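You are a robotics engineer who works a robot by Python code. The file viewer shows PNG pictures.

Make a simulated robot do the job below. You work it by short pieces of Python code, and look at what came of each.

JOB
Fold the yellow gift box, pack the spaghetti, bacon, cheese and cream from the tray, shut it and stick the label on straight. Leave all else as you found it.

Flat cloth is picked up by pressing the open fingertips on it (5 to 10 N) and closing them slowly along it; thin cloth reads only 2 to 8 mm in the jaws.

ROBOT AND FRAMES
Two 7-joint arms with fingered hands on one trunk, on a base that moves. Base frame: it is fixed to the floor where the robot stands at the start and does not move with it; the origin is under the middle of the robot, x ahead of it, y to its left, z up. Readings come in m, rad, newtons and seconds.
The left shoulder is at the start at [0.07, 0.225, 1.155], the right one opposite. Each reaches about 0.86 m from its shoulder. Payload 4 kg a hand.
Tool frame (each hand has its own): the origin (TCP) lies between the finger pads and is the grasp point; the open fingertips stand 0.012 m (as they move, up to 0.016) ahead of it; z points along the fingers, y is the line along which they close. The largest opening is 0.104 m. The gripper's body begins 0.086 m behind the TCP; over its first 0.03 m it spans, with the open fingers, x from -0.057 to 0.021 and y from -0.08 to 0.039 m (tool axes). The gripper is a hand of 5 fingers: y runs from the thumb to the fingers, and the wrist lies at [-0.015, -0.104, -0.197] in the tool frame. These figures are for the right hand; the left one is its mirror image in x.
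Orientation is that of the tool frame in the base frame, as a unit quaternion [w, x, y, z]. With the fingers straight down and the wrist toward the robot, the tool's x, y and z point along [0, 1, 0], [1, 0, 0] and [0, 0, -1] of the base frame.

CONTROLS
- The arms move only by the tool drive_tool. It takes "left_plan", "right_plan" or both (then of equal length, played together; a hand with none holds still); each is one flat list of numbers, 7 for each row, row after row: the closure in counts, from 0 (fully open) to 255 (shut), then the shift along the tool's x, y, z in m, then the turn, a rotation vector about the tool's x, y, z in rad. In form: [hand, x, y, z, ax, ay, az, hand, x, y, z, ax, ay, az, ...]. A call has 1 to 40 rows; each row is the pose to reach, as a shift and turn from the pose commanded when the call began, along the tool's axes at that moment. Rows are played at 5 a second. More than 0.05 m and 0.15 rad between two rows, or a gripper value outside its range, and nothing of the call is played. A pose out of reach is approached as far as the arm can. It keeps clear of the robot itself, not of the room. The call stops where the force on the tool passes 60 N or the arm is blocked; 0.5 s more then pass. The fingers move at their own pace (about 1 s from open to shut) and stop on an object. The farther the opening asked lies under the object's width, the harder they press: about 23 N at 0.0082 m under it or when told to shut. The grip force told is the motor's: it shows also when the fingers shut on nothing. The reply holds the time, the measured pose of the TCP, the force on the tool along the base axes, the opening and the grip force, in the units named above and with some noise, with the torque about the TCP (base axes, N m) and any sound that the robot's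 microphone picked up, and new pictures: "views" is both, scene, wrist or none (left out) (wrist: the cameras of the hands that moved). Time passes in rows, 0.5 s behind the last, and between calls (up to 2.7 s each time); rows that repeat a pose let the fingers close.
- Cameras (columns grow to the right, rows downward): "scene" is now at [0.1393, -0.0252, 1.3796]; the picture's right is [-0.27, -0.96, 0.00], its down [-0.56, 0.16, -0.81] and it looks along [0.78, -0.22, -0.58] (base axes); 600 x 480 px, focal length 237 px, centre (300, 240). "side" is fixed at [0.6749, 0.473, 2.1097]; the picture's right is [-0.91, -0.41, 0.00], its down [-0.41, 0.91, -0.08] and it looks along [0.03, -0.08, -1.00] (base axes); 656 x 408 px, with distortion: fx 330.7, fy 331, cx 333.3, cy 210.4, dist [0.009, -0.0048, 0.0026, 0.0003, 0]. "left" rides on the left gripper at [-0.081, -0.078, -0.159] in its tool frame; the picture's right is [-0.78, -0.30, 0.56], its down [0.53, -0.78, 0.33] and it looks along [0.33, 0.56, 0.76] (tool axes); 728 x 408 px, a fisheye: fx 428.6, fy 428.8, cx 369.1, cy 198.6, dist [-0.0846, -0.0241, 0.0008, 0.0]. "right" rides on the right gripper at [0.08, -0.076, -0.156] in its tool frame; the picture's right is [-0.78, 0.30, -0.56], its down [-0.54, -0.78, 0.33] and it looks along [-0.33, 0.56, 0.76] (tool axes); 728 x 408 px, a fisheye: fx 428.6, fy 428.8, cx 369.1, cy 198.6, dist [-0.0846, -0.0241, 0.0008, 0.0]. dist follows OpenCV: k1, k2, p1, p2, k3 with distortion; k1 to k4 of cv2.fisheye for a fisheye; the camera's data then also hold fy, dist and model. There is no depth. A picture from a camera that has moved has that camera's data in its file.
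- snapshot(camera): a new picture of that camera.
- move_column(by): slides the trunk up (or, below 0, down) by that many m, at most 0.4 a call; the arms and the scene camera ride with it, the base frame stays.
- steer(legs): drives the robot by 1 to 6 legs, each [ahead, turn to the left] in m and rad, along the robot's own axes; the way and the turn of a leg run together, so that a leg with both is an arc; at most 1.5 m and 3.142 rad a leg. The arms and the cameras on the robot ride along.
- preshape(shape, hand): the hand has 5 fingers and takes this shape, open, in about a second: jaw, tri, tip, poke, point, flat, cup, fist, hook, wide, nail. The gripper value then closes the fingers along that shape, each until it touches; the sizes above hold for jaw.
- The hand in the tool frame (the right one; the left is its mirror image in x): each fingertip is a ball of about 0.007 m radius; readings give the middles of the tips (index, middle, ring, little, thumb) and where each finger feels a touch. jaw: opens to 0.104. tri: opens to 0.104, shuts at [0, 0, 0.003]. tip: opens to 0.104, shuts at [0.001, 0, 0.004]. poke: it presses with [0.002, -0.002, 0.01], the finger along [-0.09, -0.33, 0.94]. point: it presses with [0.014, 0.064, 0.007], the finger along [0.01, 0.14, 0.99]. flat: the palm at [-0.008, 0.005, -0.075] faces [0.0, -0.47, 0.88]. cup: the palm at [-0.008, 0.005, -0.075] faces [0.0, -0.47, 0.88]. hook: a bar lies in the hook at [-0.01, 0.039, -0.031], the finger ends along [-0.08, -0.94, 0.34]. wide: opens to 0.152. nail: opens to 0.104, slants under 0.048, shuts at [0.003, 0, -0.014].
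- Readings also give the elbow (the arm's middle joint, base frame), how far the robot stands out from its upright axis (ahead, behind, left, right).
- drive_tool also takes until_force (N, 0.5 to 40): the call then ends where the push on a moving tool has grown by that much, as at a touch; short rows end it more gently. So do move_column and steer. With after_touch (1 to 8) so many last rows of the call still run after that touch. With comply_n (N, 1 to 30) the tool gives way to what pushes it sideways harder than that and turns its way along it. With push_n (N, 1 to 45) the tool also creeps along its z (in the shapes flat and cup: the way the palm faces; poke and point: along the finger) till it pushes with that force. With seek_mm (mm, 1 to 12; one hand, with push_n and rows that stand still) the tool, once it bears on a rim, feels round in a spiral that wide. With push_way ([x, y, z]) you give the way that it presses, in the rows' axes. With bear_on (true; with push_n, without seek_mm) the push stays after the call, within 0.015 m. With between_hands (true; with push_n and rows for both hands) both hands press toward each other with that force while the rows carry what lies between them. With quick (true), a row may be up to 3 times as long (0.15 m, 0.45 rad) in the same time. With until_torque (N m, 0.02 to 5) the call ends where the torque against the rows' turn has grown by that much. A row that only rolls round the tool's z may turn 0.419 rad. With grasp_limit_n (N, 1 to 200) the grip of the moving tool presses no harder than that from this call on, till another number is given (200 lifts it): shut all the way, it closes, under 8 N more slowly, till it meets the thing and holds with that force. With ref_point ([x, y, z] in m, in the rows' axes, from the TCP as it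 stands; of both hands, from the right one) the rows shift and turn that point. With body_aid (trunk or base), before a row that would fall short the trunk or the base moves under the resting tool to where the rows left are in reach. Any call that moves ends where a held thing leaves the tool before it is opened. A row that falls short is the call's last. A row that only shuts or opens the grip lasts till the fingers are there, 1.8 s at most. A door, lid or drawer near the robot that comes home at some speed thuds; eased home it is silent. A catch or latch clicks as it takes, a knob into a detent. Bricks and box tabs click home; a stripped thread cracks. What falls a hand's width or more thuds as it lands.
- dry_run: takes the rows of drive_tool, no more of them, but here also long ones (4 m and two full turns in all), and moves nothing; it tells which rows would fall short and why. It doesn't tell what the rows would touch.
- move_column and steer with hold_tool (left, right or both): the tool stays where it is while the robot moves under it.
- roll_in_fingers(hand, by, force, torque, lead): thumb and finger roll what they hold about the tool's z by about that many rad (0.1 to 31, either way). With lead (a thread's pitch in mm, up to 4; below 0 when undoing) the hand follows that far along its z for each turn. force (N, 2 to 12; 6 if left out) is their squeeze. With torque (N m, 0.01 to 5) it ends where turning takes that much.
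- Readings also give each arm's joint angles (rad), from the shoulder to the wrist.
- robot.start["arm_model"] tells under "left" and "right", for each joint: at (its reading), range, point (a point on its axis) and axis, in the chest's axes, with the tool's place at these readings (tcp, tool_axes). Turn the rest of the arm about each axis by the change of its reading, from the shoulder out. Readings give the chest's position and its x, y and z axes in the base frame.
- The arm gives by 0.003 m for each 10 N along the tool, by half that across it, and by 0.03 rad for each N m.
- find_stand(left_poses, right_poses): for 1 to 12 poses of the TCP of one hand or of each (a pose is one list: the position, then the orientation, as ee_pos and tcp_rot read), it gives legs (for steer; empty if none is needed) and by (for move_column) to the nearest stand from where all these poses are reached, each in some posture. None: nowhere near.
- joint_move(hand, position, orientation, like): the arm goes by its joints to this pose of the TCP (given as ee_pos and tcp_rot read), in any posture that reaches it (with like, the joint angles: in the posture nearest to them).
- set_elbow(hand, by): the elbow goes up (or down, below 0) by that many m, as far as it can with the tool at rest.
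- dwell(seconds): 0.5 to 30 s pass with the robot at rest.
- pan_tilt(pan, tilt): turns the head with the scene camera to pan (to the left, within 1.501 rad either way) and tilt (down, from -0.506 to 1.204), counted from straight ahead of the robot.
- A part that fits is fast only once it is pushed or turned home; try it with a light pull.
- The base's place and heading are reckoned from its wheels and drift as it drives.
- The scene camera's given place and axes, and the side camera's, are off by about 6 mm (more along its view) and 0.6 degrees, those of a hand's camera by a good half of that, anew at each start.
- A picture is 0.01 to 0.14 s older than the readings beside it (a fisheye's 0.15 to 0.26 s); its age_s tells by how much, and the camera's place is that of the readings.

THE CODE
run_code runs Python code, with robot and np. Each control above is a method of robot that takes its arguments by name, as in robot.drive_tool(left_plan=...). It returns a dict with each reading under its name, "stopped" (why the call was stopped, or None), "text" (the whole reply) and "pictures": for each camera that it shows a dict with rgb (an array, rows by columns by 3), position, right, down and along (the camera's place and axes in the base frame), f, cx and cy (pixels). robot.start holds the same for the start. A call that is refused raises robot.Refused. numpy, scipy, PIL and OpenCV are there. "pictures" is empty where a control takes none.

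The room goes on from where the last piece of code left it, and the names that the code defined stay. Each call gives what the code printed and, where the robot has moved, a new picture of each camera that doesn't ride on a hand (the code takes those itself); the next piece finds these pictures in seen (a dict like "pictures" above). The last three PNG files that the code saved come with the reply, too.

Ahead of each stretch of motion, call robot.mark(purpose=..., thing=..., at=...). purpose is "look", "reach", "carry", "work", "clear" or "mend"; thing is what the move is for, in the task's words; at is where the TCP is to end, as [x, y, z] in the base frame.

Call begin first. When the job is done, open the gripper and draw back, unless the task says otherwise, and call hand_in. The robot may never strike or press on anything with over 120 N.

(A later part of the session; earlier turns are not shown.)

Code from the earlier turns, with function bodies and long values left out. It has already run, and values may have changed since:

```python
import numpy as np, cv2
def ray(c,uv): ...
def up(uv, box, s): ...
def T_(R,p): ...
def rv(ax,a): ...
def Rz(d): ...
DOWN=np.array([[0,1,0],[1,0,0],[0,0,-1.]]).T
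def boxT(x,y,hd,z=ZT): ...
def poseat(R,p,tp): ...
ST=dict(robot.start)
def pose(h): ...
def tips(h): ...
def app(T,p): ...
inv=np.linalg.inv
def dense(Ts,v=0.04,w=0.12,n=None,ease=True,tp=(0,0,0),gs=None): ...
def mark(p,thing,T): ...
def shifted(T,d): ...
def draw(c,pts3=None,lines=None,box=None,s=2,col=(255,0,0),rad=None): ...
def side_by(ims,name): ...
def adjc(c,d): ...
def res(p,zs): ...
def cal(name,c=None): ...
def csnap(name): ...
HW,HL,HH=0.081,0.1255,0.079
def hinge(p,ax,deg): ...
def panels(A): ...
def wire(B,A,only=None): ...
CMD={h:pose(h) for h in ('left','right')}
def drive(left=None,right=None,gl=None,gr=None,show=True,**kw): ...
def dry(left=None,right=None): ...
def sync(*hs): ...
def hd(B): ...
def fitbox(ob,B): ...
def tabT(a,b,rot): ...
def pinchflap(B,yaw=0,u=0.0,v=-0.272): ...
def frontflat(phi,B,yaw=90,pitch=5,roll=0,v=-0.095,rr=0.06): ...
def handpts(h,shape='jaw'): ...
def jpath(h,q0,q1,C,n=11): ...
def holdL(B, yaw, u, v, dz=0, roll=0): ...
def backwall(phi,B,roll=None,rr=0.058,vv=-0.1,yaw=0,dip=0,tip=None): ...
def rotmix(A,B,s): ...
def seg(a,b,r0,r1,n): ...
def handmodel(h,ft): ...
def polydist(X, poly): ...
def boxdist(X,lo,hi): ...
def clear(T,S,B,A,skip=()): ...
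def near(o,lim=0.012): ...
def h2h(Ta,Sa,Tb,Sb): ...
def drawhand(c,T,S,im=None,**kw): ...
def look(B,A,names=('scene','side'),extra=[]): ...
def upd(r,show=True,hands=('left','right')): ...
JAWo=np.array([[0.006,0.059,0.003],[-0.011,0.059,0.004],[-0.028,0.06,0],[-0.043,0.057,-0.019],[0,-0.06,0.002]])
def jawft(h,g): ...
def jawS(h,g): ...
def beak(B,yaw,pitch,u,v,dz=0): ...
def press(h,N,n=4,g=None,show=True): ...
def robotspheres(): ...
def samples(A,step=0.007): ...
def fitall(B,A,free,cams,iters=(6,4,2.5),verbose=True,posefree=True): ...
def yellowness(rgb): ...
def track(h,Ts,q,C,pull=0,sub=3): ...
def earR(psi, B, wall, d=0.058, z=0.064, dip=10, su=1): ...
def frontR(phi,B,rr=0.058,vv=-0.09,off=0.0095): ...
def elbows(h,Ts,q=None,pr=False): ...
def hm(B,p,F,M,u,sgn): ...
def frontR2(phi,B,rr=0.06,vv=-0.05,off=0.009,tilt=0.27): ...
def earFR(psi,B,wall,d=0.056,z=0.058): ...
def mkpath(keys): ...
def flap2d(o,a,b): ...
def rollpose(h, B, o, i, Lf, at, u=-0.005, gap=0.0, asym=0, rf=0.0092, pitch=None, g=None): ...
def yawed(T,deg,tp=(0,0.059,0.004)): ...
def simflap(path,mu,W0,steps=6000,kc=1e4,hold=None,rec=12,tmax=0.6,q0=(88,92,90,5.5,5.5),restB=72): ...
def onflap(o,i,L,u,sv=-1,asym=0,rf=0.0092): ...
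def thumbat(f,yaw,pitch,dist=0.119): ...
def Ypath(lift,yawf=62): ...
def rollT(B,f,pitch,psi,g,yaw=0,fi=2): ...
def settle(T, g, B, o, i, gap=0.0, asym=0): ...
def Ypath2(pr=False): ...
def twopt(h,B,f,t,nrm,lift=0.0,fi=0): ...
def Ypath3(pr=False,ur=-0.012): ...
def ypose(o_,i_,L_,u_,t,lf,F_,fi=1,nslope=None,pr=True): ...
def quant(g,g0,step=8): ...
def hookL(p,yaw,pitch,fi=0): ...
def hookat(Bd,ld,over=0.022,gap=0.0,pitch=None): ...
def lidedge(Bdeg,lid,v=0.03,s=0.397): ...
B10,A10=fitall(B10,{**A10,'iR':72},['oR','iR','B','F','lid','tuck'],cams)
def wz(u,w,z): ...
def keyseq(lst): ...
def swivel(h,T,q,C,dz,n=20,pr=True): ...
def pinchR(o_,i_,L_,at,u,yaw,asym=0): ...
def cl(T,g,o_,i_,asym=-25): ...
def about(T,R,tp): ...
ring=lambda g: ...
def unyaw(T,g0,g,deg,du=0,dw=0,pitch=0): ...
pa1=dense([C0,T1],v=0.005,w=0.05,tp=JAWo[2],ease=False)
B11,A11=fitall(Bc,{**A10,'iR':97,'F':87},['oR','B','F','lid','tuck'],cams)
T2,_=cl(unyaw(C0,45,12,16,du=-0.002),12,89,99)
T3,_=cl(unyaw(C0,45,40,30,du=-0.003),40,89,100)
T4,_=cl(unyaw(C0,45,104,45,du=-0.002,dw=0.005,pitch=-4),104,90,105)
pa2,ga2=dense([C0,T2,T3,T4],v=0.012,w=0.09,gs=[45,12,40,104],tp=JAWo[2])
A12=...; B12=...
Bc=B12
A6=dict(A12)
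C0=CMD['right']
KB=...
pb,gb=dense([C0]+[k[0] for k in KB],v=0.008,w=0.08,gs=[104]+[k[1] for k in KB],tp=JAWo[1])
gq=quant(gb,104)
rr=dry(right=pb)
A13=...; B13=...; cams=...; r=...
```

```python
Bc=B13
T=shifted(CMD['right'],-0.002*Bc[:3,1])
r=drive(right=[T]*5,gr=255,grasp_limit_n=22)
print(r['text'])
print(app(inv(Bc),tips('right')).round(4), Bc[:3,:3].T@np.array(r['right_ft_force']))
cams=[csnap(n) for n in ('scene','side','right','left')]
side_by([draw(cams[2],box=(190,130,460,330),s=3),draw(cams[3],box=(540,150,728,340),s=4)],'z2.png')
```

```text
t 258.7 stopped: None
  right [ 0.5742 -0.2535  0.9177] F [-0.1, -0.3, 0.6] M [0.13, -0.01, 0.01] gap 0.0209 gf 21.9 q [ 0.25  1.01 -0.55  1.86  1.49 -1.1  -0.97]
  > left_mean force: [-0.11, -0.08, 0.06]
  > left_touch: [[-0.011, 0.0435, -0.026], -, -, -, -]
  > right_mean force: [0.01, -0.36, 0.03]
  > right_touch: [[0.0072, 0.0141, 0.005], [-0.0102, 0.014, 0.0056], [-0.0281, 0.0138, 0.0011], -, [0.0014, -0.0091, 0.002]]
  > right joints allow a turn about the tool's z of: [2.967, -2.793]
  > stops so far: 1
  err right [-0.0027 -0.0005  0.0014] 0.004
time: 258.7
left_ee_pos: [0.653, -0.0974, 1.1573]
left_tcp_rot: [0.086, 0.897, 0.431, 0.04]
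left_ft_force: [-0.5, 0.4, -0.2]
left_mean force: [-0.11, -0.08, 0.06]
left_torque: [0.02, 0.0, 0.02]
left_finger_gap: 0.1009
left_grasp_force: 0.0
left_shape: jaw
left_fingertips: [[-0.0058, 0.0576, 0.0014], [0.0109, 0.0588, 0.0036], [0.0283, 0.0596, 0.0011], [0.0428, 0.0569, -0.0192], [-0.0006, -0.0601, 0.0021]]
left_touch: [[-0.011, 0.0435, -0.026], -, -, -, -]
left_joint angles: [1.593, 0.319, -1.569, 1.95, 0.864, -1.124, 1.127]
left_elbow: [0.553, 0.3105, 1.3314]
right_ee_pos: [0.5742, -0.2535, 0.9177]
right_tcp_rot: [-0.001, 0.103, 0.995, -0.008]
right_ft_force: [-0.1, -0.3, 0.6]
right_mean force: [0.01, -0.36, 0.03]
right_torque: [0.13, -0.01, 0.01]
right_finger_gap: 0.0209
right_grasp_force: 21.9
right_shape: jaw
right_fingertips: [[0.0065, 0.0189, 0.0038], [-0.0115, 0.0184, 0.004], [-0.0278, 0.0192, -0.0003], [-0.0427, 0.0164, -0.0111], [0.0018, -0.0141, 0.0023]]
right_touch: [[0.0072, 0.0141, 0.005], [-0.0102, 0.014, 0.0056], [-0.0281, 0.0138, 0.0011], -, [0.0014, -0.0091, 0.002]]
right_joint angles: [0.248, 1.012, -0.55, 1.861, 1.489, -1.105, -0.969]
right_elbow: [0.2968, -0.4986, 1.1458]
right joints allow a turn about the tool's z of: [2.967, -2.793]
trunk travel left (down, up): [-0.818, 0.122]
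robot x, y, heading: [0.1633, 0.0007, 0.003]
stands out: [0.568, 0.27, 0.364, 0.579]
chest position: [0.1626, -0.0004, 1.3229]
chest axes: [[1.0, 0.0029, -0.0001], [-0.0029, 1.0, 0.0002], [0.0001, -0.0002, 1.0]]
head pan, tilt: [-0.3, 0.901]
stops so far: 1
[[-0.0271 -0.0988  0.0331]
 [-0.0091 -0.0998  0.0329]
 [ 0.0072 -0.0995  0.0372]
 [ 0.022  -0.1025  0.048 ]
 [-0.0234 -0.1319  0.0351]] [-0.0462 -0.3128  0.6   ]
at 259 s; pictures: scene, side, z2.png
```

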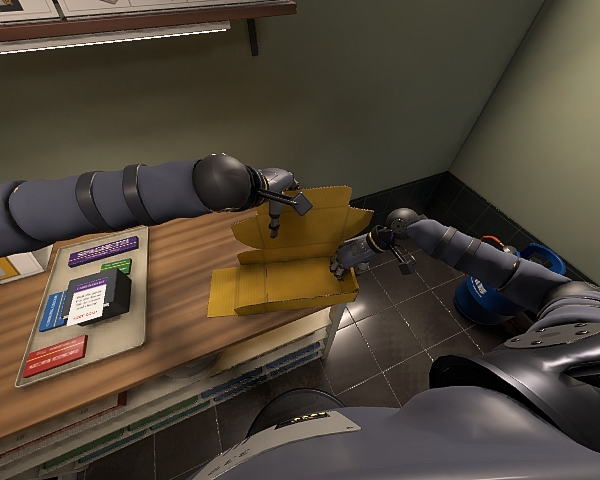

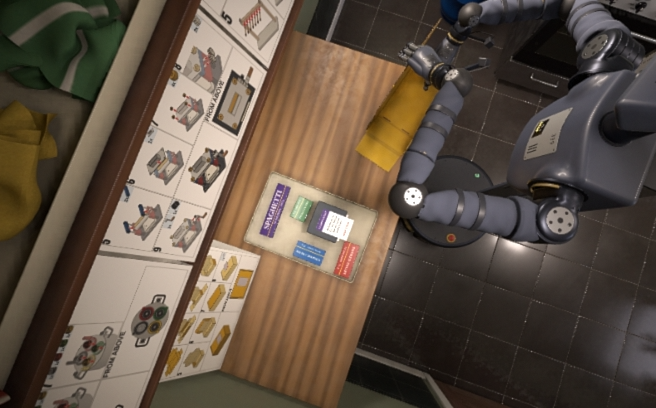

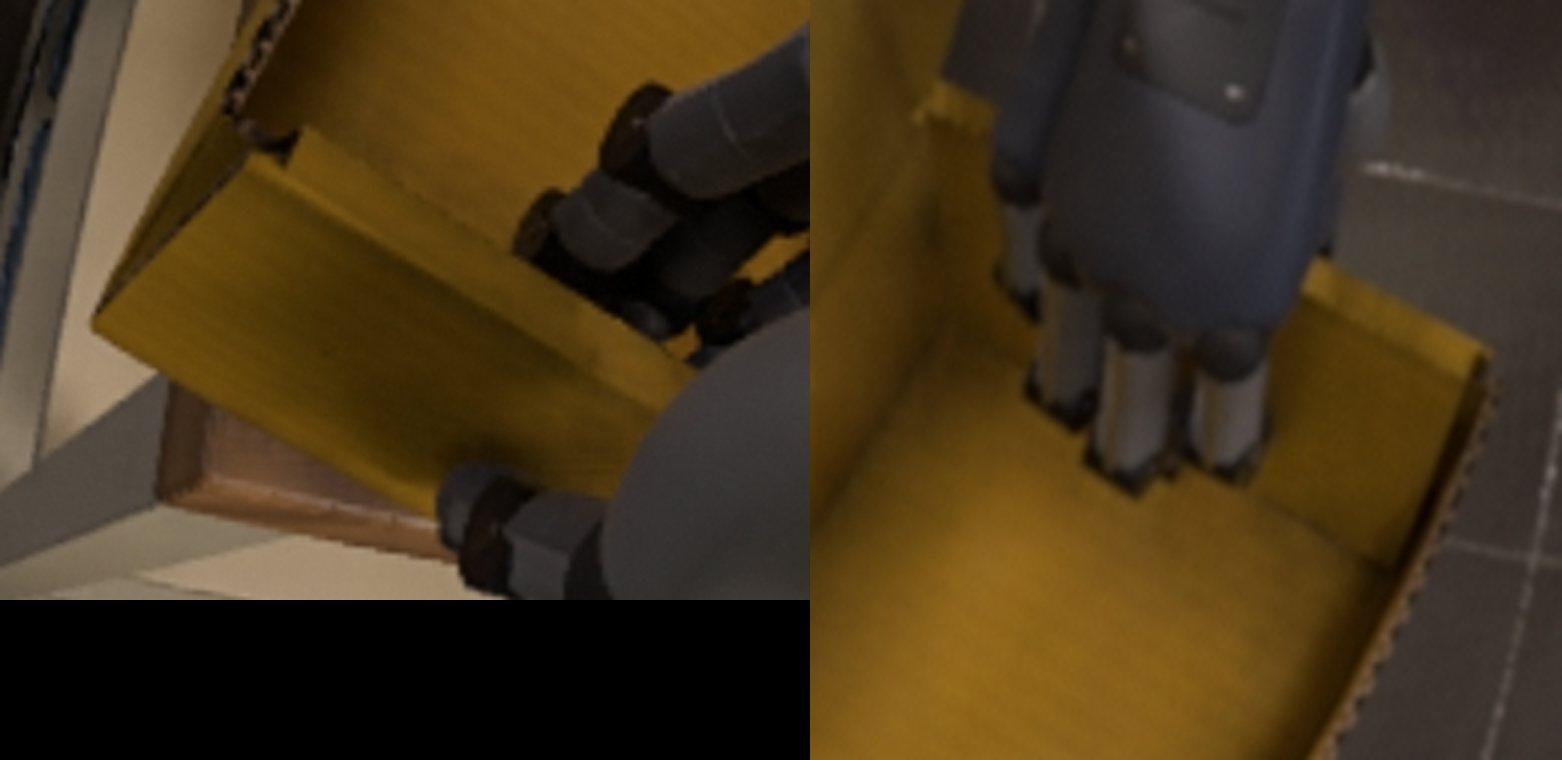

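```python
B14,A14=fitall(Bc,{**A13,'iR':168,'F':86},['oR','B','lid','tuck'],cams)
c=cams[3]
lines=[app(B14,[[-0.08,-HL+w,0.0034],[0.08,-HL+w,0.0034]]) for w in (0.0,0.01,0.02,0.03)]+[app(B14,[[-0.0793,-HL,0.0034],[-0.0793,0.05,0.0034]]),app(B14,[[0.0793,-HL,0.0034],[0.0793,0.05,0.0034]]),app(B14,[[-0.083,-HL-0.0017,0.0817],[0.083,-HL-0.0017,0.0817]])]
box=(545,155,728,320)
a=draw(c,box=box,s=4); b=draw(c,lines=lines,box=box,s=4)
from PIL import ImageOps
side_by([ImageOps.autocontrast(a,cutoff=1),b],'z.png')
c=cams[0]; box=(310,240,370,312); side_by([ImageOps.autocontrast(draw(c,box=box,s=12),cutoff=1),draw(c,lines=lines,box=box,s=12)],'z2.png')
```

```text
fit [ 0.6144 -0.1405 -9.8876] {'oR': (88.7, 0.3), 'B': (92.6, 0.5), 'lid': (0.7, 0.7), 'tuck': (5.1, 0.7)} n [173, 44, 105, 152] med 0.7
at 259 s; pictures: z.png, z2.png
```

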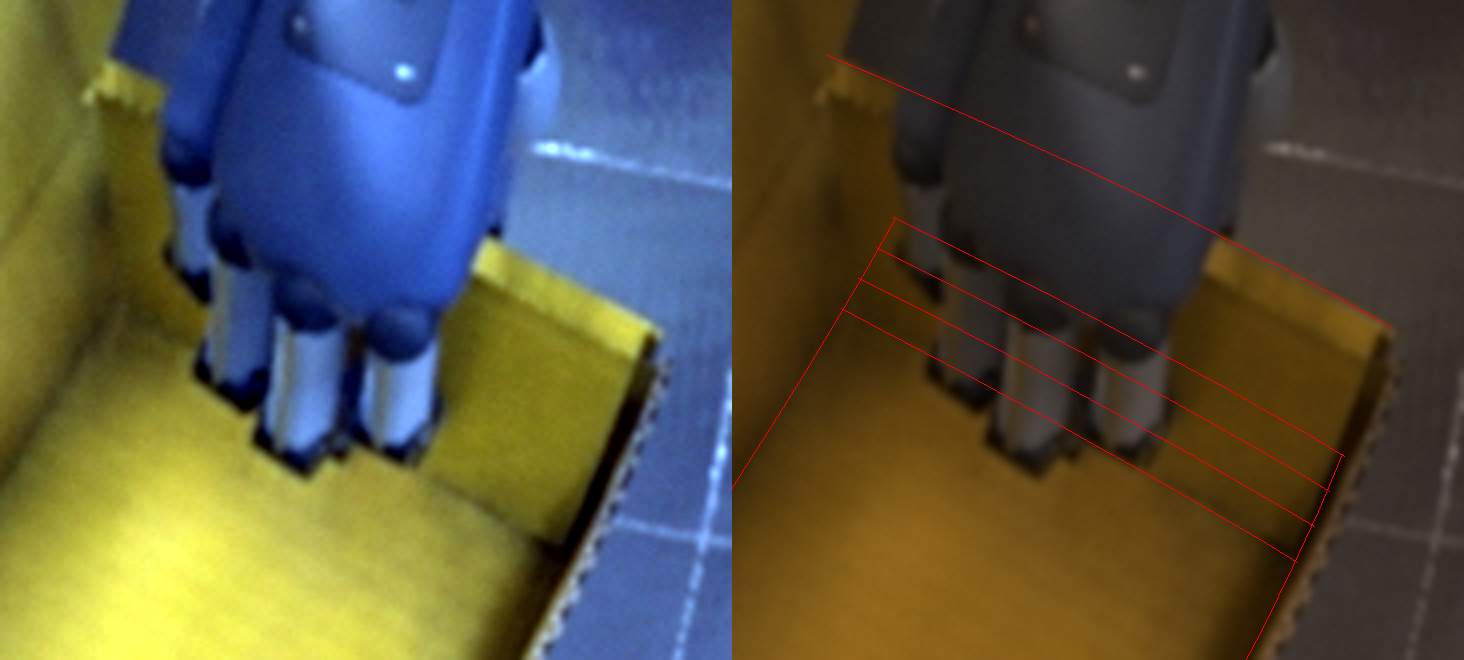

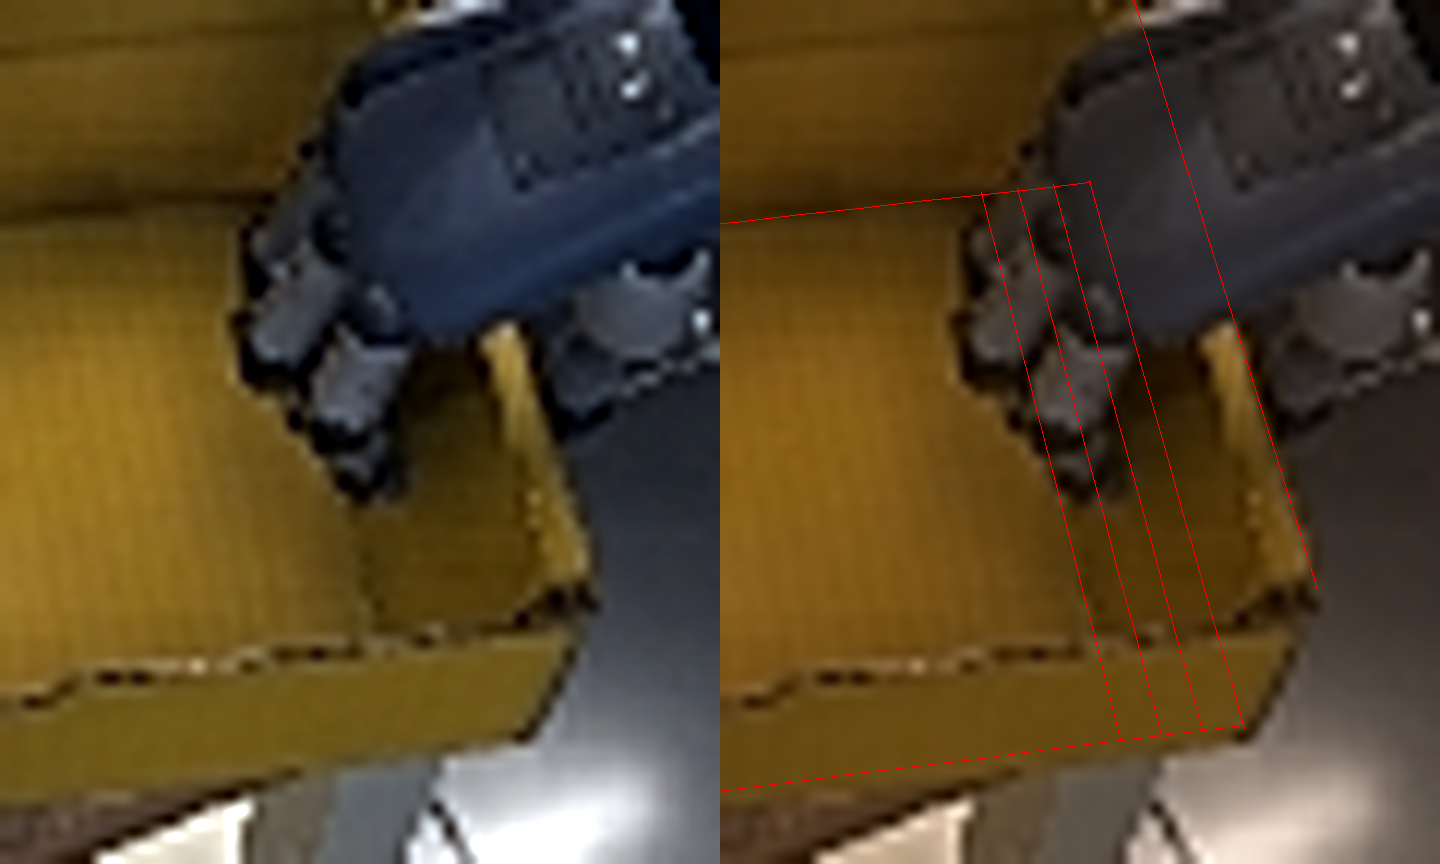

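```python
Bc=B14; ub,vb=Bc[:3,0],Bc[:3,1]; C0=CMD['right']; thumbp=np.array(ST['right_fingertips'])[4]
pr_=[about(C0,rv(ub,np.radians(a)),thumbp) for a in (1.5,3,4.5,6,6,6)]
r=drive(right=pr_,gr=255)
print(app(inv(Bc),tips('right')).round(4), Bc[:3,:3].T@np.array(r['right_ft_force']))
cams=[csnap(n) for n in ('scene','side','right','left')]
side_by([draw(cams[2],box=(190,130,460,330),s=3),draw(cams[3],box=(540,150,728,340),s=4)],'z2.png')
```

```text
t 262.6 stopped: None
  right [ 0.576  -0.2537  0.9184] F [0.0, 0.3, -0.5] M [0.02, 0.01, 0.03] gap 0.0129 gf 22.1 q [ 0.19  1.02 -0.5   1.82  1.62 -1.07 -1.09]
  > left_mean force: [0.44, -0.03, 0.58]
  > left_touch: [[-0.0107, 0.0396, -0.0304], -, -, -, -]
  > right_mean force: [-0.82, 0.02, -1.2]
  > right_touch: [[0.0065, 0.008, 0.0034], [-0.01, 0.008, 0.002], [-0.0273, 0.0078, -0.0011], [-0.0424, 0.0092, -0.013], [0.0012, -0.001, 0.0011]]
  > right joints allow a turn about the tool's z of: [2.967, -2.618]
  > stops so far: 1
  err right [-0.0009 -0.0005  0.0006] 0.007
[[-0.0245 -0.1054  0.0363]
 [-0.0078 -0.1052  0.0367]
 [ 0.0099 -0.1049  0.0394]
 [ 0.024  -0.1065  0.0508]
 [-0.0191 -0.1245  0.0381]] [-0.0515  0.2955 -0.5   ]
at 263 s; pictures: scene, side, z2.png
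```

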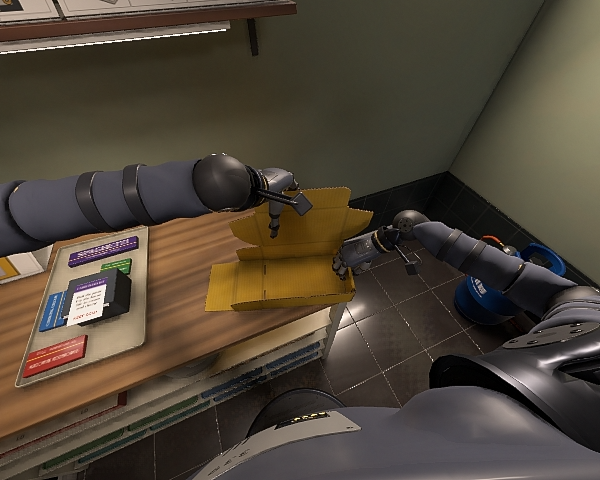

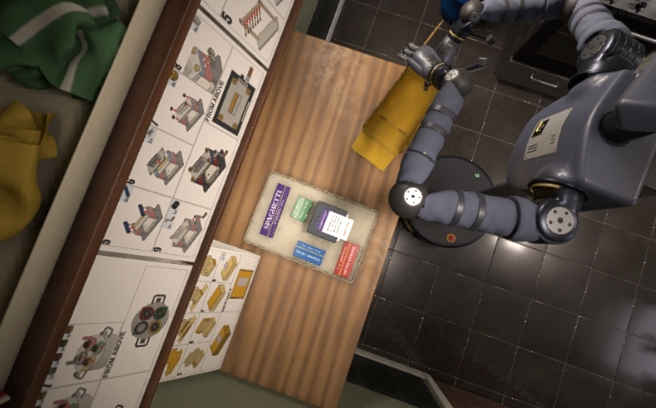

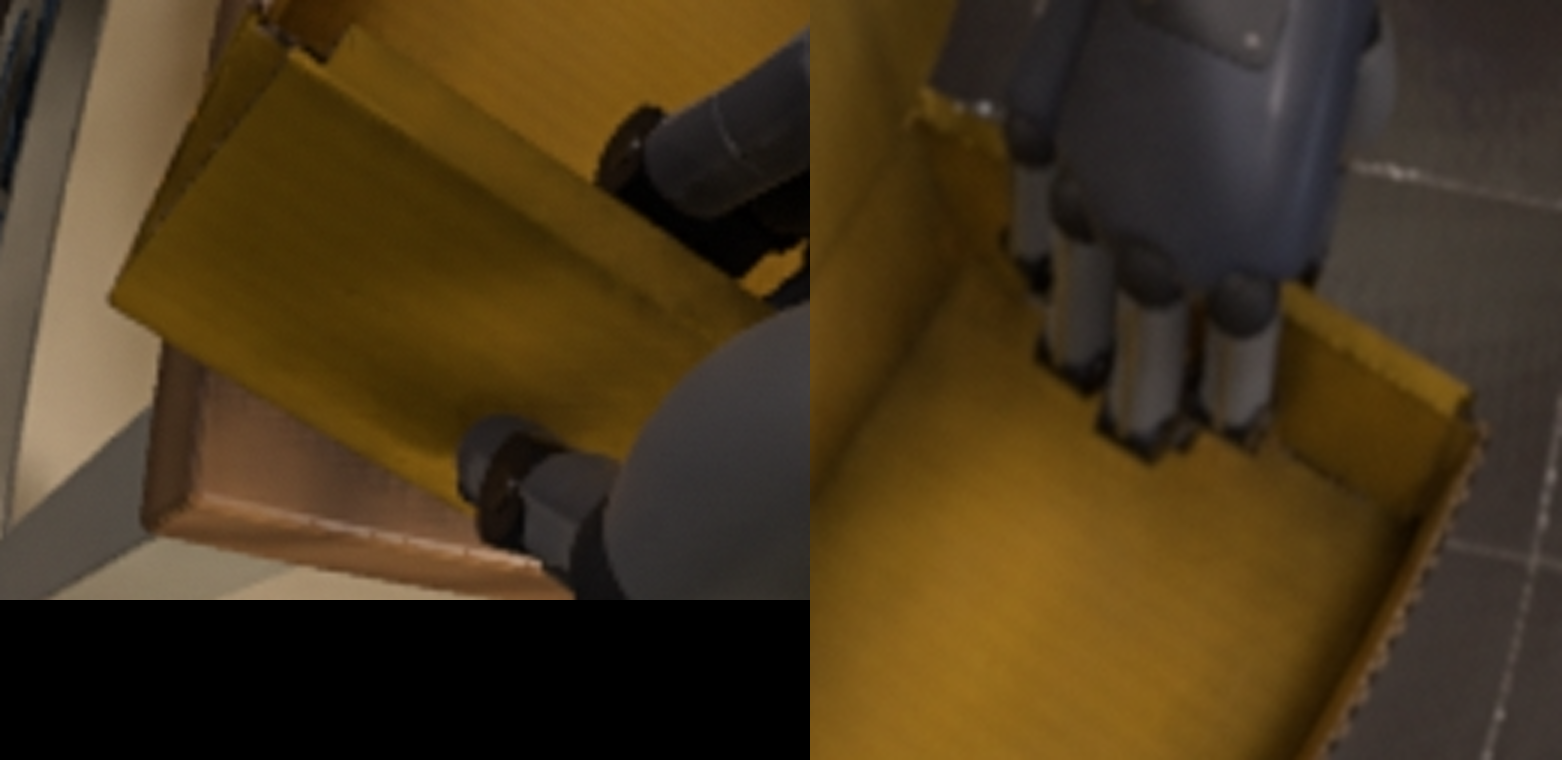

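```python
C1=CMD['right']
pr_=[poseat(rv(ub,np.radians(-a))@C1[:3,:3],C1[:3,3],(0,0,0)) for a in (2,4,6,7,7,7,7)]
r=drive(right=pr_,gr=255,push_n=14)
print(r['text'][-300:])
print(app(inv(Bc),tips('right')).round(4), Bc[:3,:3].T@np.array(r['right_ft_force']))
cams=[csnap(n) for n in ('scene','side','right','left')]
side_by([draw(cams[2],box=(190,130,460,330),s=3),draw(cams[3],box=(540,150,728,340),s=4)],'z2.png')
```

```text
t 264.6 stopped: None
  right [ 0.5765 -0.2518  0.9151] F [-0.1, -2.7, 12.9] M [0.07, -0.02, 0.03] gap 0.0108 gf 21.7 q [ 0.26  1.   -0.56  1.85  1.46 -1.11 -0.95]
  > left_mean force: [0.44, -0.02, 0.17]
  > left_touch: [[-0.011, 0.0442, -0.0247], -, -, -, -]
  > right_mean force: [-1.0, -2.7, 14.04]
  > right_touch: [[0.0053, 0.0073, 0.0026], [-0.0104, 0.0067, 0.003], [-0.0268, 0.0071, -0.0006], -, [0.0006, -0.0021, 0.0]]
  > right joints allow a turn about the tool's z of: [2.967, -2.793]
  > stops so far: 1
unk travel left (down, up): [-0.818, 0.122]
robot x, y, heading: [0.1633, 0.0007, 0.003]
stands out: [0.567, 0.27, 0.364, 0.577]
chest position: [0.1624, 0.0007, 1.3224]
chest axes: [[1.0, 0.0029, 0.0009], [-0.0029, 1.0, -0.0001], [-0.0009, 0.0001, 1.0]]
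head pan, tilt: [-0.3, 0.901]
stops so far: 1
[[-0.023  -0.1045  0.0312]
 [-0.0084 -0.1046  0.0311]
 [ 0.0093 -0.104   0.0352]
 [ 0.0242 -0.1049  0.0474]
 [-0.0191 -0.1233  0.0342]] [ 0.3651 -2.6771 12.9   ]
at 265 s; pictures: scene, side, z2.png
```

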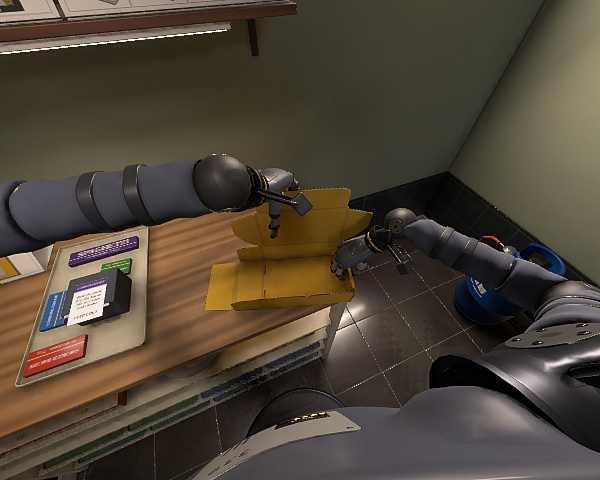

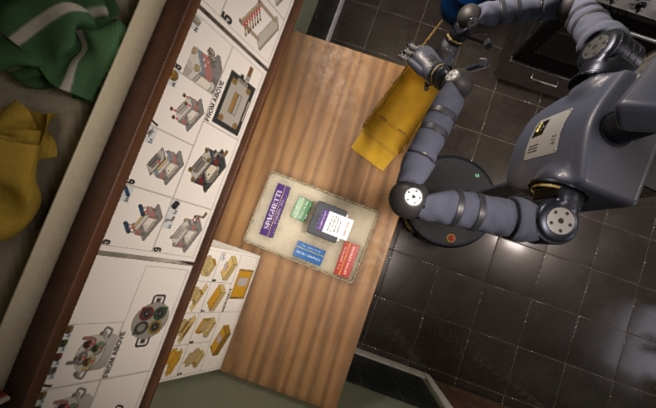

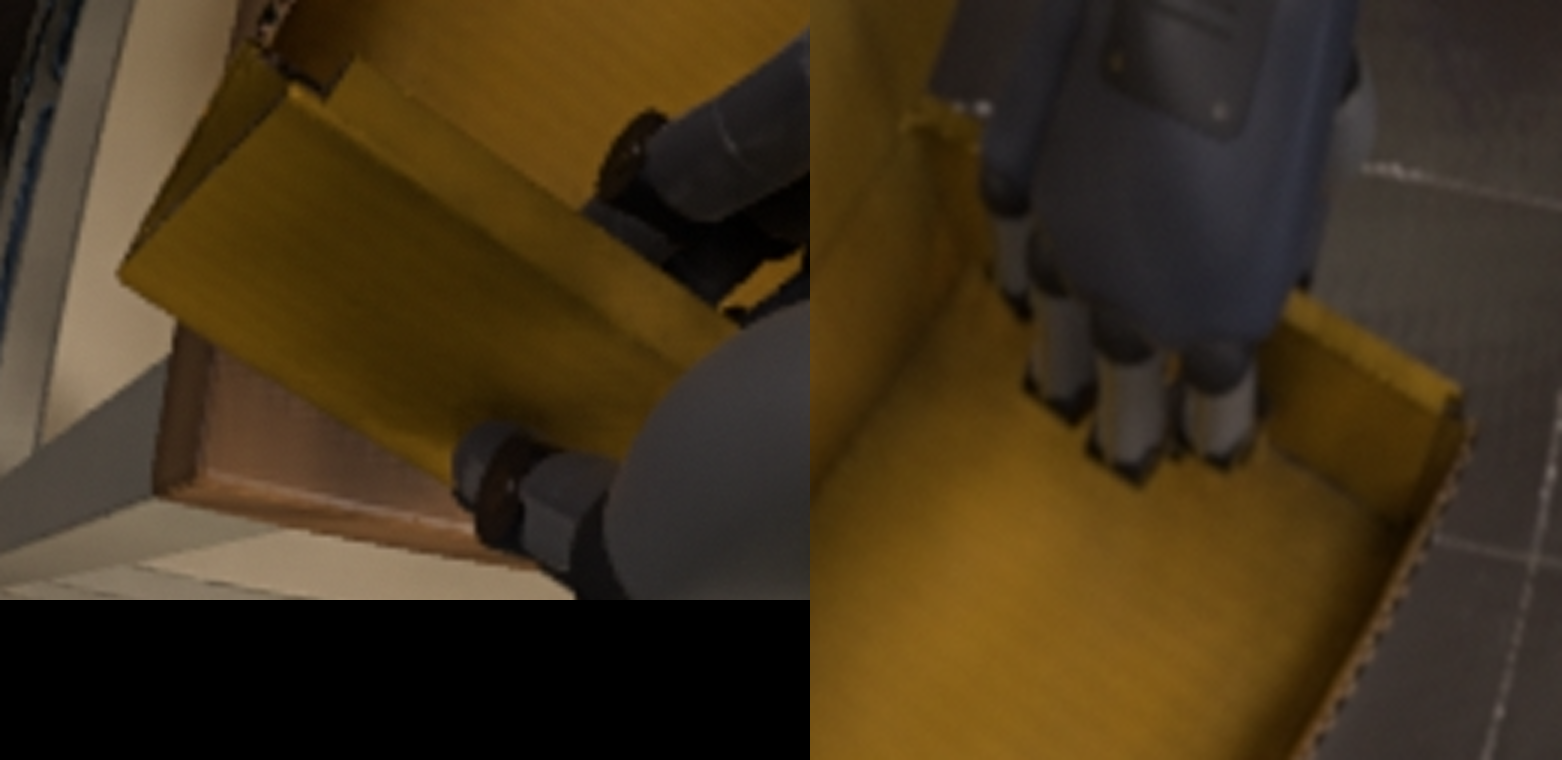

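```python
print([k for k in r.keys()])
r=drive(right=[CMD['right']]*4,gr=255,grasp_limit_n=5)
print(r['text'][-200:])
print(app(inv(Bc),tips('right')).round(4), Bc[:3,:3].T@np.array(r['right_ft_force']))
cams=[csnap(n) for n in ('scene','side','right','left')]
side_by([draw(cams[2],box=(190,110,460,310),s=3),draw(cams[3],box=(540,150,728,340),s=4)],'z2.png')
```

```text
['stopped', 'text', 'time', 'left_ee_pos', 'left_tcp_rot', 'left_ft_force', 'left_mean force', 'left_torque', 'left_finger_gap', 'left_grasp_force', 'left_shape', 'left_fingertips', 'left_touch', 'left_joint angles', 'left_elbow', 'right_ee_pos', 'right_tcp_rot', 'right_ft_force', 'right_mean force', 'right_torque', 'right_finger_gap', 'right_grasp_force', 'right_shape', 'right_fingertips', 'right_touch', 'right_joint angles', 'right_elbow', "right joints allow a turn about the tool's z of", 'trunk travel left (down, up)', 'robot x, y, heading', 'stands out', 'chest position', 'chest axes', 'head pan, tilt', 'stops so far', 'pictures']
t 265.9 stopped: None
  right [ 0.5761 -0.2514  0.9122] F [-0.1, 1.8, 3.8] M [-0.01, -0.01, -0.01] gap 0.0123 gf 5.5 q [ 0.26  1.   -0.57  1.85  1.46 -1.11 -0.95]
  > left_mean force: [0.42, -0.21, 0.34]
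  > left_touch: [[-0.0102, 0.0425, -0.0253], -, -, -, -]
  > right_mean force: [-0.13, -0.67, 8.29]
  > right_touch: [[0.0059, 0.0057, 0.0041], [-0.0099, 0.0058, 0.0032], -, -, [-0.001, -0.0023, 0.0007]]
  > right joints allow a turn about the tool's z of: [2.967, -2.793]
  > stops so far: 1
  err right [-0.0004  0.0004 -0.0029] 0.007
[0.568, 0.27, 0.364, 0.576]
chest position: [0.1634, -0.0009, 1.3216]
chest axes: [[1.0, 0.0031, 0.0001], [-0.0031, 1.0, -0.0001], [-0.0001, 0.0001, 1.0]]
head pan, tilt: [-0.3, 0.901]
stops so far: 1
[[-0.0243 -0.1035  0.0267]
 [-0.0085 -0.1033  0.029 ]
 [ 0.0089 -0.1034  0.0313]
 [ 0.0237 -0.1028  0.0443]
 [-0.0197 -0.1241  0.0304]] [-0.4076  1.7561  3.8   ]
at 266 s; pictures: scene, side, z2.png
```

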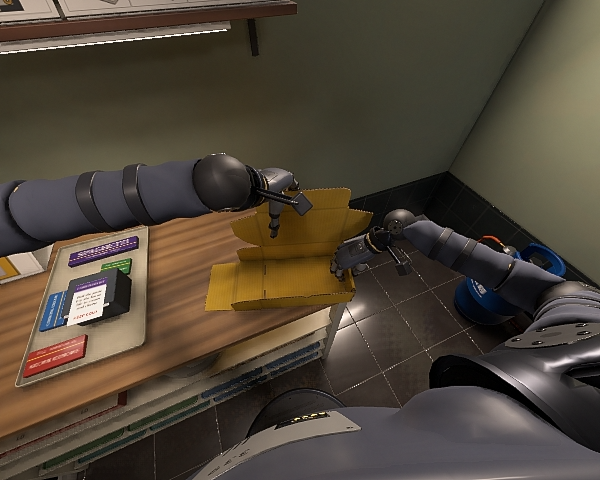

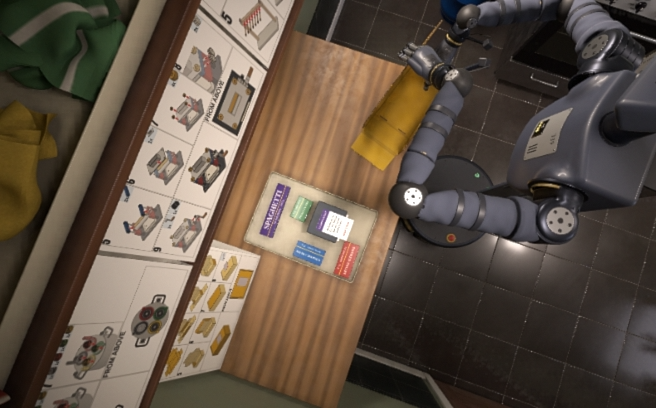

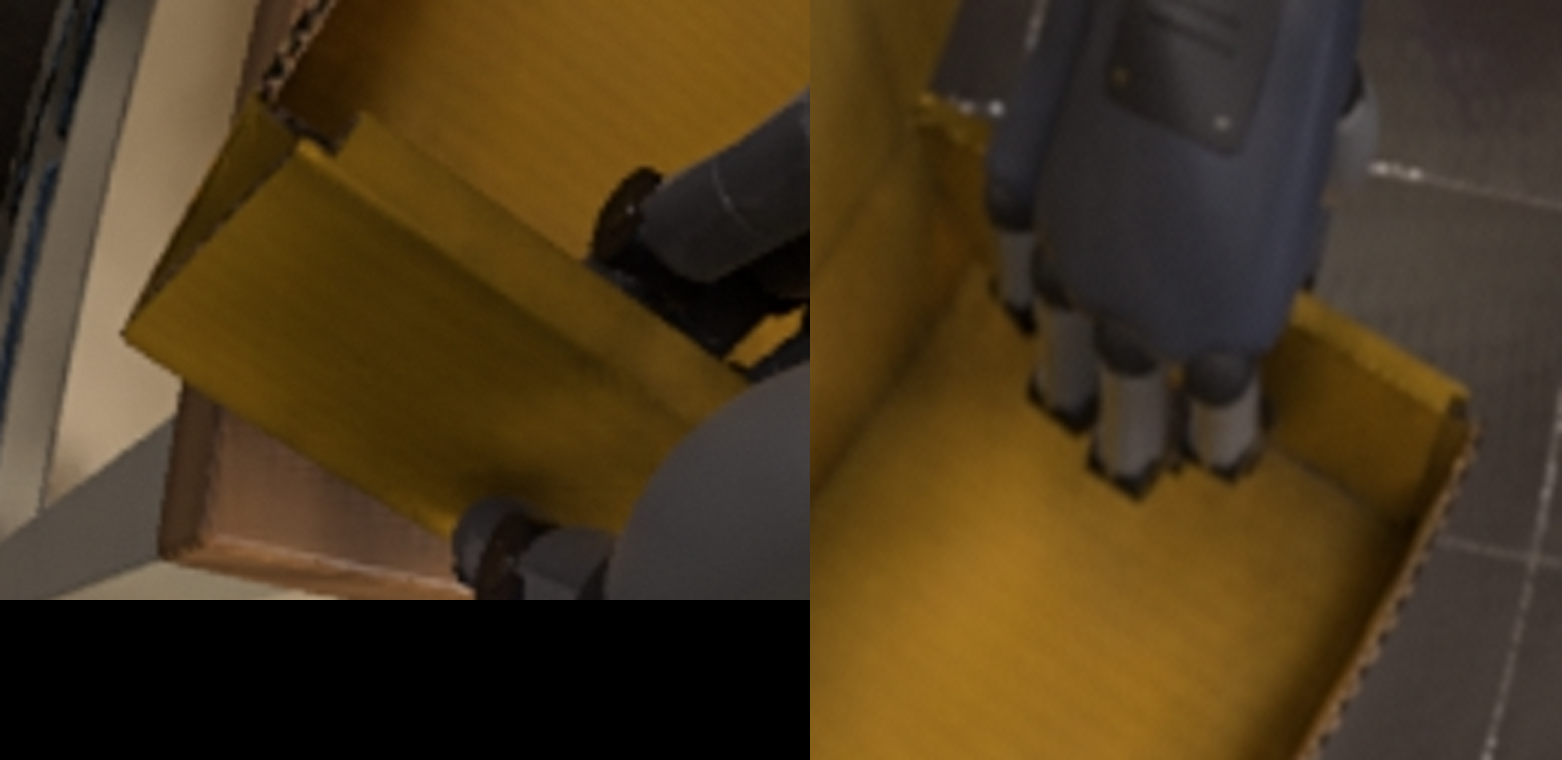

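```python
print([(k,v) for k,v in ST.items() if not k.startswith(('left_','right_')) and k not in ('text','arm_model','pictures')])
B15,A15=fitall(boxT(0.615,-0.134,-10.5),{**A14,'iR':179,'F':88},['oR','B','lid','tuck'],cams)
c=cams[2]
def onu(c,uv,B,u):
    d=B[:3,:3].T@ray(c,uv); o=app(inv(B),c['position']); return o+d*(u-o[0])/d[0]
bx=(190,110,460,310)
for nm,p,u in (('outer top',(299,146),-0.083),('outer bottom',(124,335),-0.083),('spine a',(334,156),-0.079),('spine b',(362,112),-0.079)):
    print(nm,onu(c,up(p,bx,3),B15,u).round(4))
A_={**A15,'oR':90,'iR':180}
a=draw(c,box=(250,115,350,215),s=8); b=draw(c,lines=wire(B15,A_,('oR','iR','F')),box=(250,115,350,215),s=8)
side_by([a,b],'z.png')
c=cams[3]; bx=(640,220,728,308)
side_by([ImageOps.autocontrast(draw(c,box=bx,s=9),cutoff=1,preserve_tone=True),draw(c,lines=wire(B15,A_,('oR','iR','F','floor')),box=bx,s=9)],'z2.png')
```

```text
[('stopped', None), ('time', 265.9), ('trunk travel left (down, up)', [-0.818, 0.122]), ('robot x, y, heading', [0.1633, 0.0007, 0.003]), ('stands out', [0.568, 0.27, 0.364, 0.576]), ('chest position', [0.1634, -0.0009, 1.3216]), ('chest axes', [[1.0, 0.0031, 0.0001], [-0.0031, 1.0, -0.0001], [-0.0001, 0.0001, 1.0]]), ('head pan, tilt', [-0.3, 0.901]), ("left joints allow a turn about the tool's z of", [3.491, -2.269]), ('stopped in row 4 (left hand)', "the force on the tool changed by as much as was asked; the commanded pose now lies on the row's line, as far along as the tool got"), ('stops so far', 1), ('stopped in leg 1', "the robot was blocked (the scanner: something stands in an arm's way); the commanded pose is now the measured one"), ("right joints allow a turn about the tool's z of", [2.967, -2.793]), ('stopped in row 7 (right hand)', "the force on the tool changed by as much as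 was asked; the commanded pose now lies on the row's line, as far along as the tool got"), ('stopped in row 2 (right hand)', 'the held thing left the tool; the commanded pose is now the measured one')]
fit [  0.6224  -0.1357 -12.5845] {'oR': (89.7, 0.3), 'B': (93.1, 0.4), 'lid': (2.3, 0.6), 'tuck': (4.9, 0.5)} n [167, 74, 89, 139] med 0.74
outer top [-0.083  -0.1313  0.0896]
outer bottom [-0.083  -0.1349  0.0277]
spine a [-0.079  -0.1288  0.0879]
spine b [-0.079  -0.1234  0.0897]
at 266 s; pictures: z.png, z2.png
```

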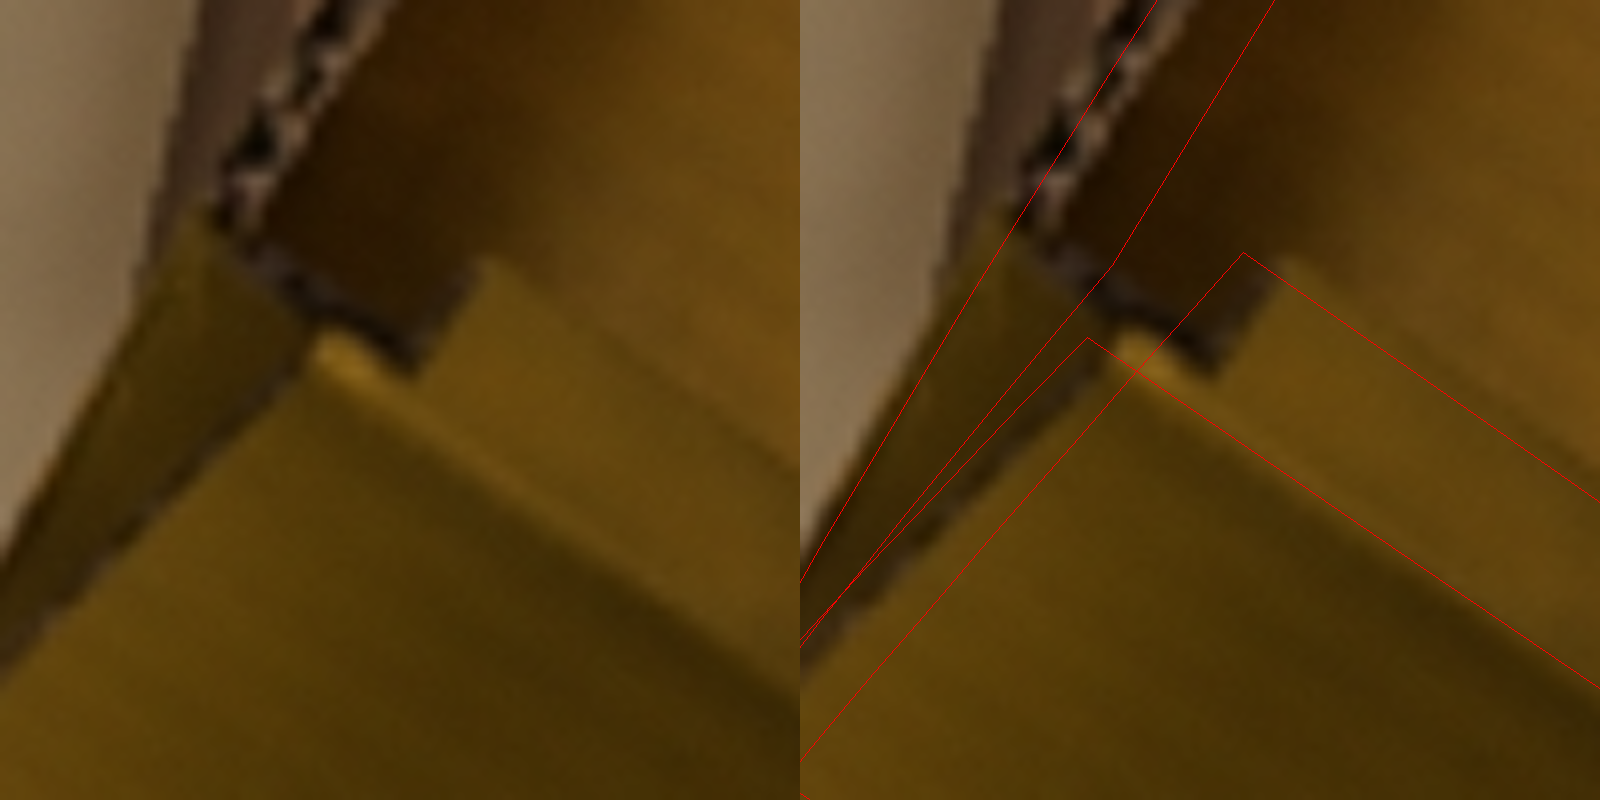

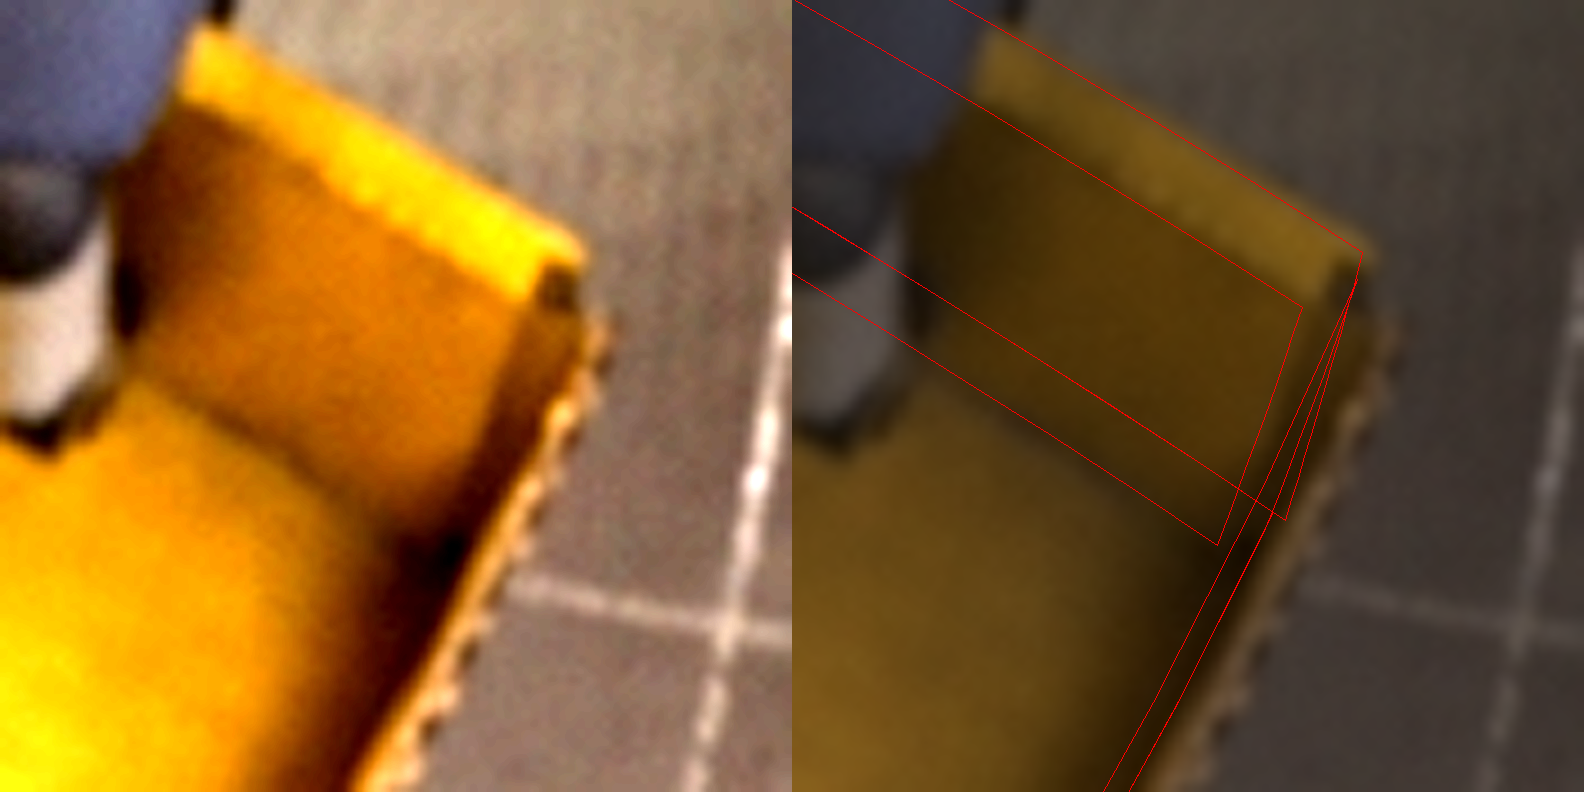

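```python
Bc=B15; ub,vb=Bc[:3,0],Bc[:3,1]; sync('right'); C0=CMD['right']
print(app(inv(Bc),C0[:3,3]).round(4),(Bc[:3,:3].T@C0[:3,:3]).round(3))
SR=handmodel('right',ST['right_fingertips']); A_={**A15,'oR':90,'iR':180,'F':86,'eFR':90,'eBR':90}
def palmgap(T):
    # distance of the palm plane (from the stated palm point) above the spine's inner top edge, at x=0.012
    X=app(inv(T)@Bc,[[u,-HL+0.0085,0.0845] for u in np.linspace(-0.07,0.07,57)]); X=X[(X[:,0]>-0.04)&(X[:,0]<0.014)]
    return ((X-[-0.008,0.005,-0.075])@[0,-0.47,0.88]).min()/0.88
for pitch_,roll_ in ((0,0),(6,0),(0,15),(6,15),(6,22),(10,22)):
    for z in (0.025,0.018):
        R=rv(vb,np.radians(-roll_))@rv(ub,np.radians(pitch_))@Bc[:3,:3]@Rz(90)@DOWN
        p=app(inv(Bc),C0[:3,3]); T=T_(R,app(Bc,[p[0]+0.012,p[1],z]))
        print(pitch_,roll_,z,'palm %.1f'%(1000*palmgap(T)),near(clear(T,SR,Bc,A_,skip=('eFR','eBR')),0.01))
```

```text
[-0.0199 -0.123   0.0317] [[-1.    -0.011 -0.004]
 [-0.011  0.999 -0.035]
 [ 0.004 -0.035 -0.999]]
0 0 0.025 palm 15.0 oR:-3(36) iR:-2(0) floor:10(0)
0 0 0.018 palm 8.0 oR:-3(36) iR:-2(0) floor:3(0) table:6(0)
6 0 0.025 palm 12.6 oR:-3(36) iR:-2(27)
6 0 0.018 palm 5.3 oR:-3(36) iR:-2(27) floor:4(0) table:8(0)
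0 15 0.025 palm 9.3 oR:-3(36) iR:-2(0) floor:8(0)
0 15 0.018 palm 1.9 oR:-3(36) iR:-2(0) floor:1(0) table:5(0)
6 15 0.025 palm 6.7 oR:-3(36) iR:-2(27) floor:10(0)
6 15 0.018 palm -1.1 oR:-3(36) iR:-2(27) floor:3(0) table:6(0)
6 22 0.025 palm 2.6 oR:-3(36) iR:-2(27) floor:9(0)
6 22 0.018 palm -5.2 oR:-3(36) iR:-2(27) floor:2(0) table:6(0)
10 22 0.025 palm 1.1 oR:-3(36) iR:-3(27) floor:10(0)
10 22 0.018 palm -6.9 iR:-4(7) oR:-3(36) floor:3(0) table:7(0)
at 266 s; pictures: none, as the robot has not moved
```

```python
R=rv(vb,np.radians(-22))@rv(ub,np.radians(5))@Bc[:3,:3]@Rz(90)@DOWN
p=app(inv(Bc),C0[:3,3]); Tp=T_(R,app(Bc,[p[0]+0.014,p[1]+0.0005,0.027]))
pp_=dense([C0,Tp],v=0.01,w=0.09); print(len(pp_))
mark('work','right side wall of the gift box',shifted(Tp,[0,0,-0.006]))
r=drive(right=pp_,gr=255,grasp_limit_n=7)
if not r['stopped']:
    way=Tp[:3,:3].T@[0,0,-1.]
    r=drive(right=[Tp]*7,gr=255,push_n=22,push_way=[float(x) for x in way])
    print([k for k in r if not k.startswith(('left_','right_'))])
print(app(inv(Bc),tips('right')).round(4),app(inv(Bc),pose('right')[:3,3]).round(4), Bc[:3,:3].T@np.array(r['right_ft_force']))
cams=[csnap(n) for n in ('scene','side','right','left')]
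side_by([draw(cams[2],box=(140,60,460,330),s=3),draw(cams[3],box=(540,150,728,340),s=4)],'z2.png')
```

```text
7
t 267.8 stopped: None
  right [ 0.5875 -0.2542  0.9055] F [-0.3, 0.0, 3.3] M [0.0, 0.02, 0.0] gap 0.0112 gf 7.2 q [-0.03  1.08 -0.46  1.97  1.37 -0.64 -1.18]
  > left_touch: [[-0.0112, 0.044, -0.0247], -, -, -, -]
  > right_touch: [[0.005, 0.0054, 0.0035], [-0.0112, 0.0075, 0.0029], -, [-0.043, 0.0102, -0.013], [-0.0004, -0.0025, 0.0027]]
  > right joints allow a turn about the tool's z of: [1.571, -3.84]
  > stops so far: 1
  err right [-0.0024 -0.0002 -0.002 ] 0.008
t 269.7 stopped: None
  right [ 0.5903 -0.2535  0.8967] F [-3.6, -1.3, 22.1] M [0.21, 0.06, 0.0] gap 0.0119 gf 7.3 q [-0.03  1.06 -0.47  1.94  1.38 -0.62 -1.23]
  > left_mean force: [0.57, -0.04, -0.03]
  > left_touch: [[-0.0108, 0.0399, -0.024], -, -, -, -]
  > right_mean force: [-2.22, -0.13, 14.76]
  > right_touch: [[0.0075, 0.0089, 0.0095], [-0.0109, 0.0061, 0.0035], -, -, [0.0002, -0.0052, 0.0018]]
  > right joints allow a turn about the tool's z of: [1.571, -3.84]
  > stops so far: 1
['stopped', 'text', 'time', "right joints allow a turn about the tool's z of", 'trunk travel left (down, up)', 'robot x, y, heading', 'stands out', 'chest position', 'chest axes', 'head pan, tilt', 'stops so far', 'pictures']
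[[-0.0095 -0.1112  0.0124]
 [ 0.0041 -0.1101  0.0189]
 [ 0.0195 -0.1076  0.0276]
 [ 0.0277 -0.1095  0.0462]
 [-0.0044 -0.1326  0.0127]] [-0.0056 -0.122   0.0162] [-3.2303 -2.0531 22.1   ]
at 270 s; pictures: scene, side, z2.png
```

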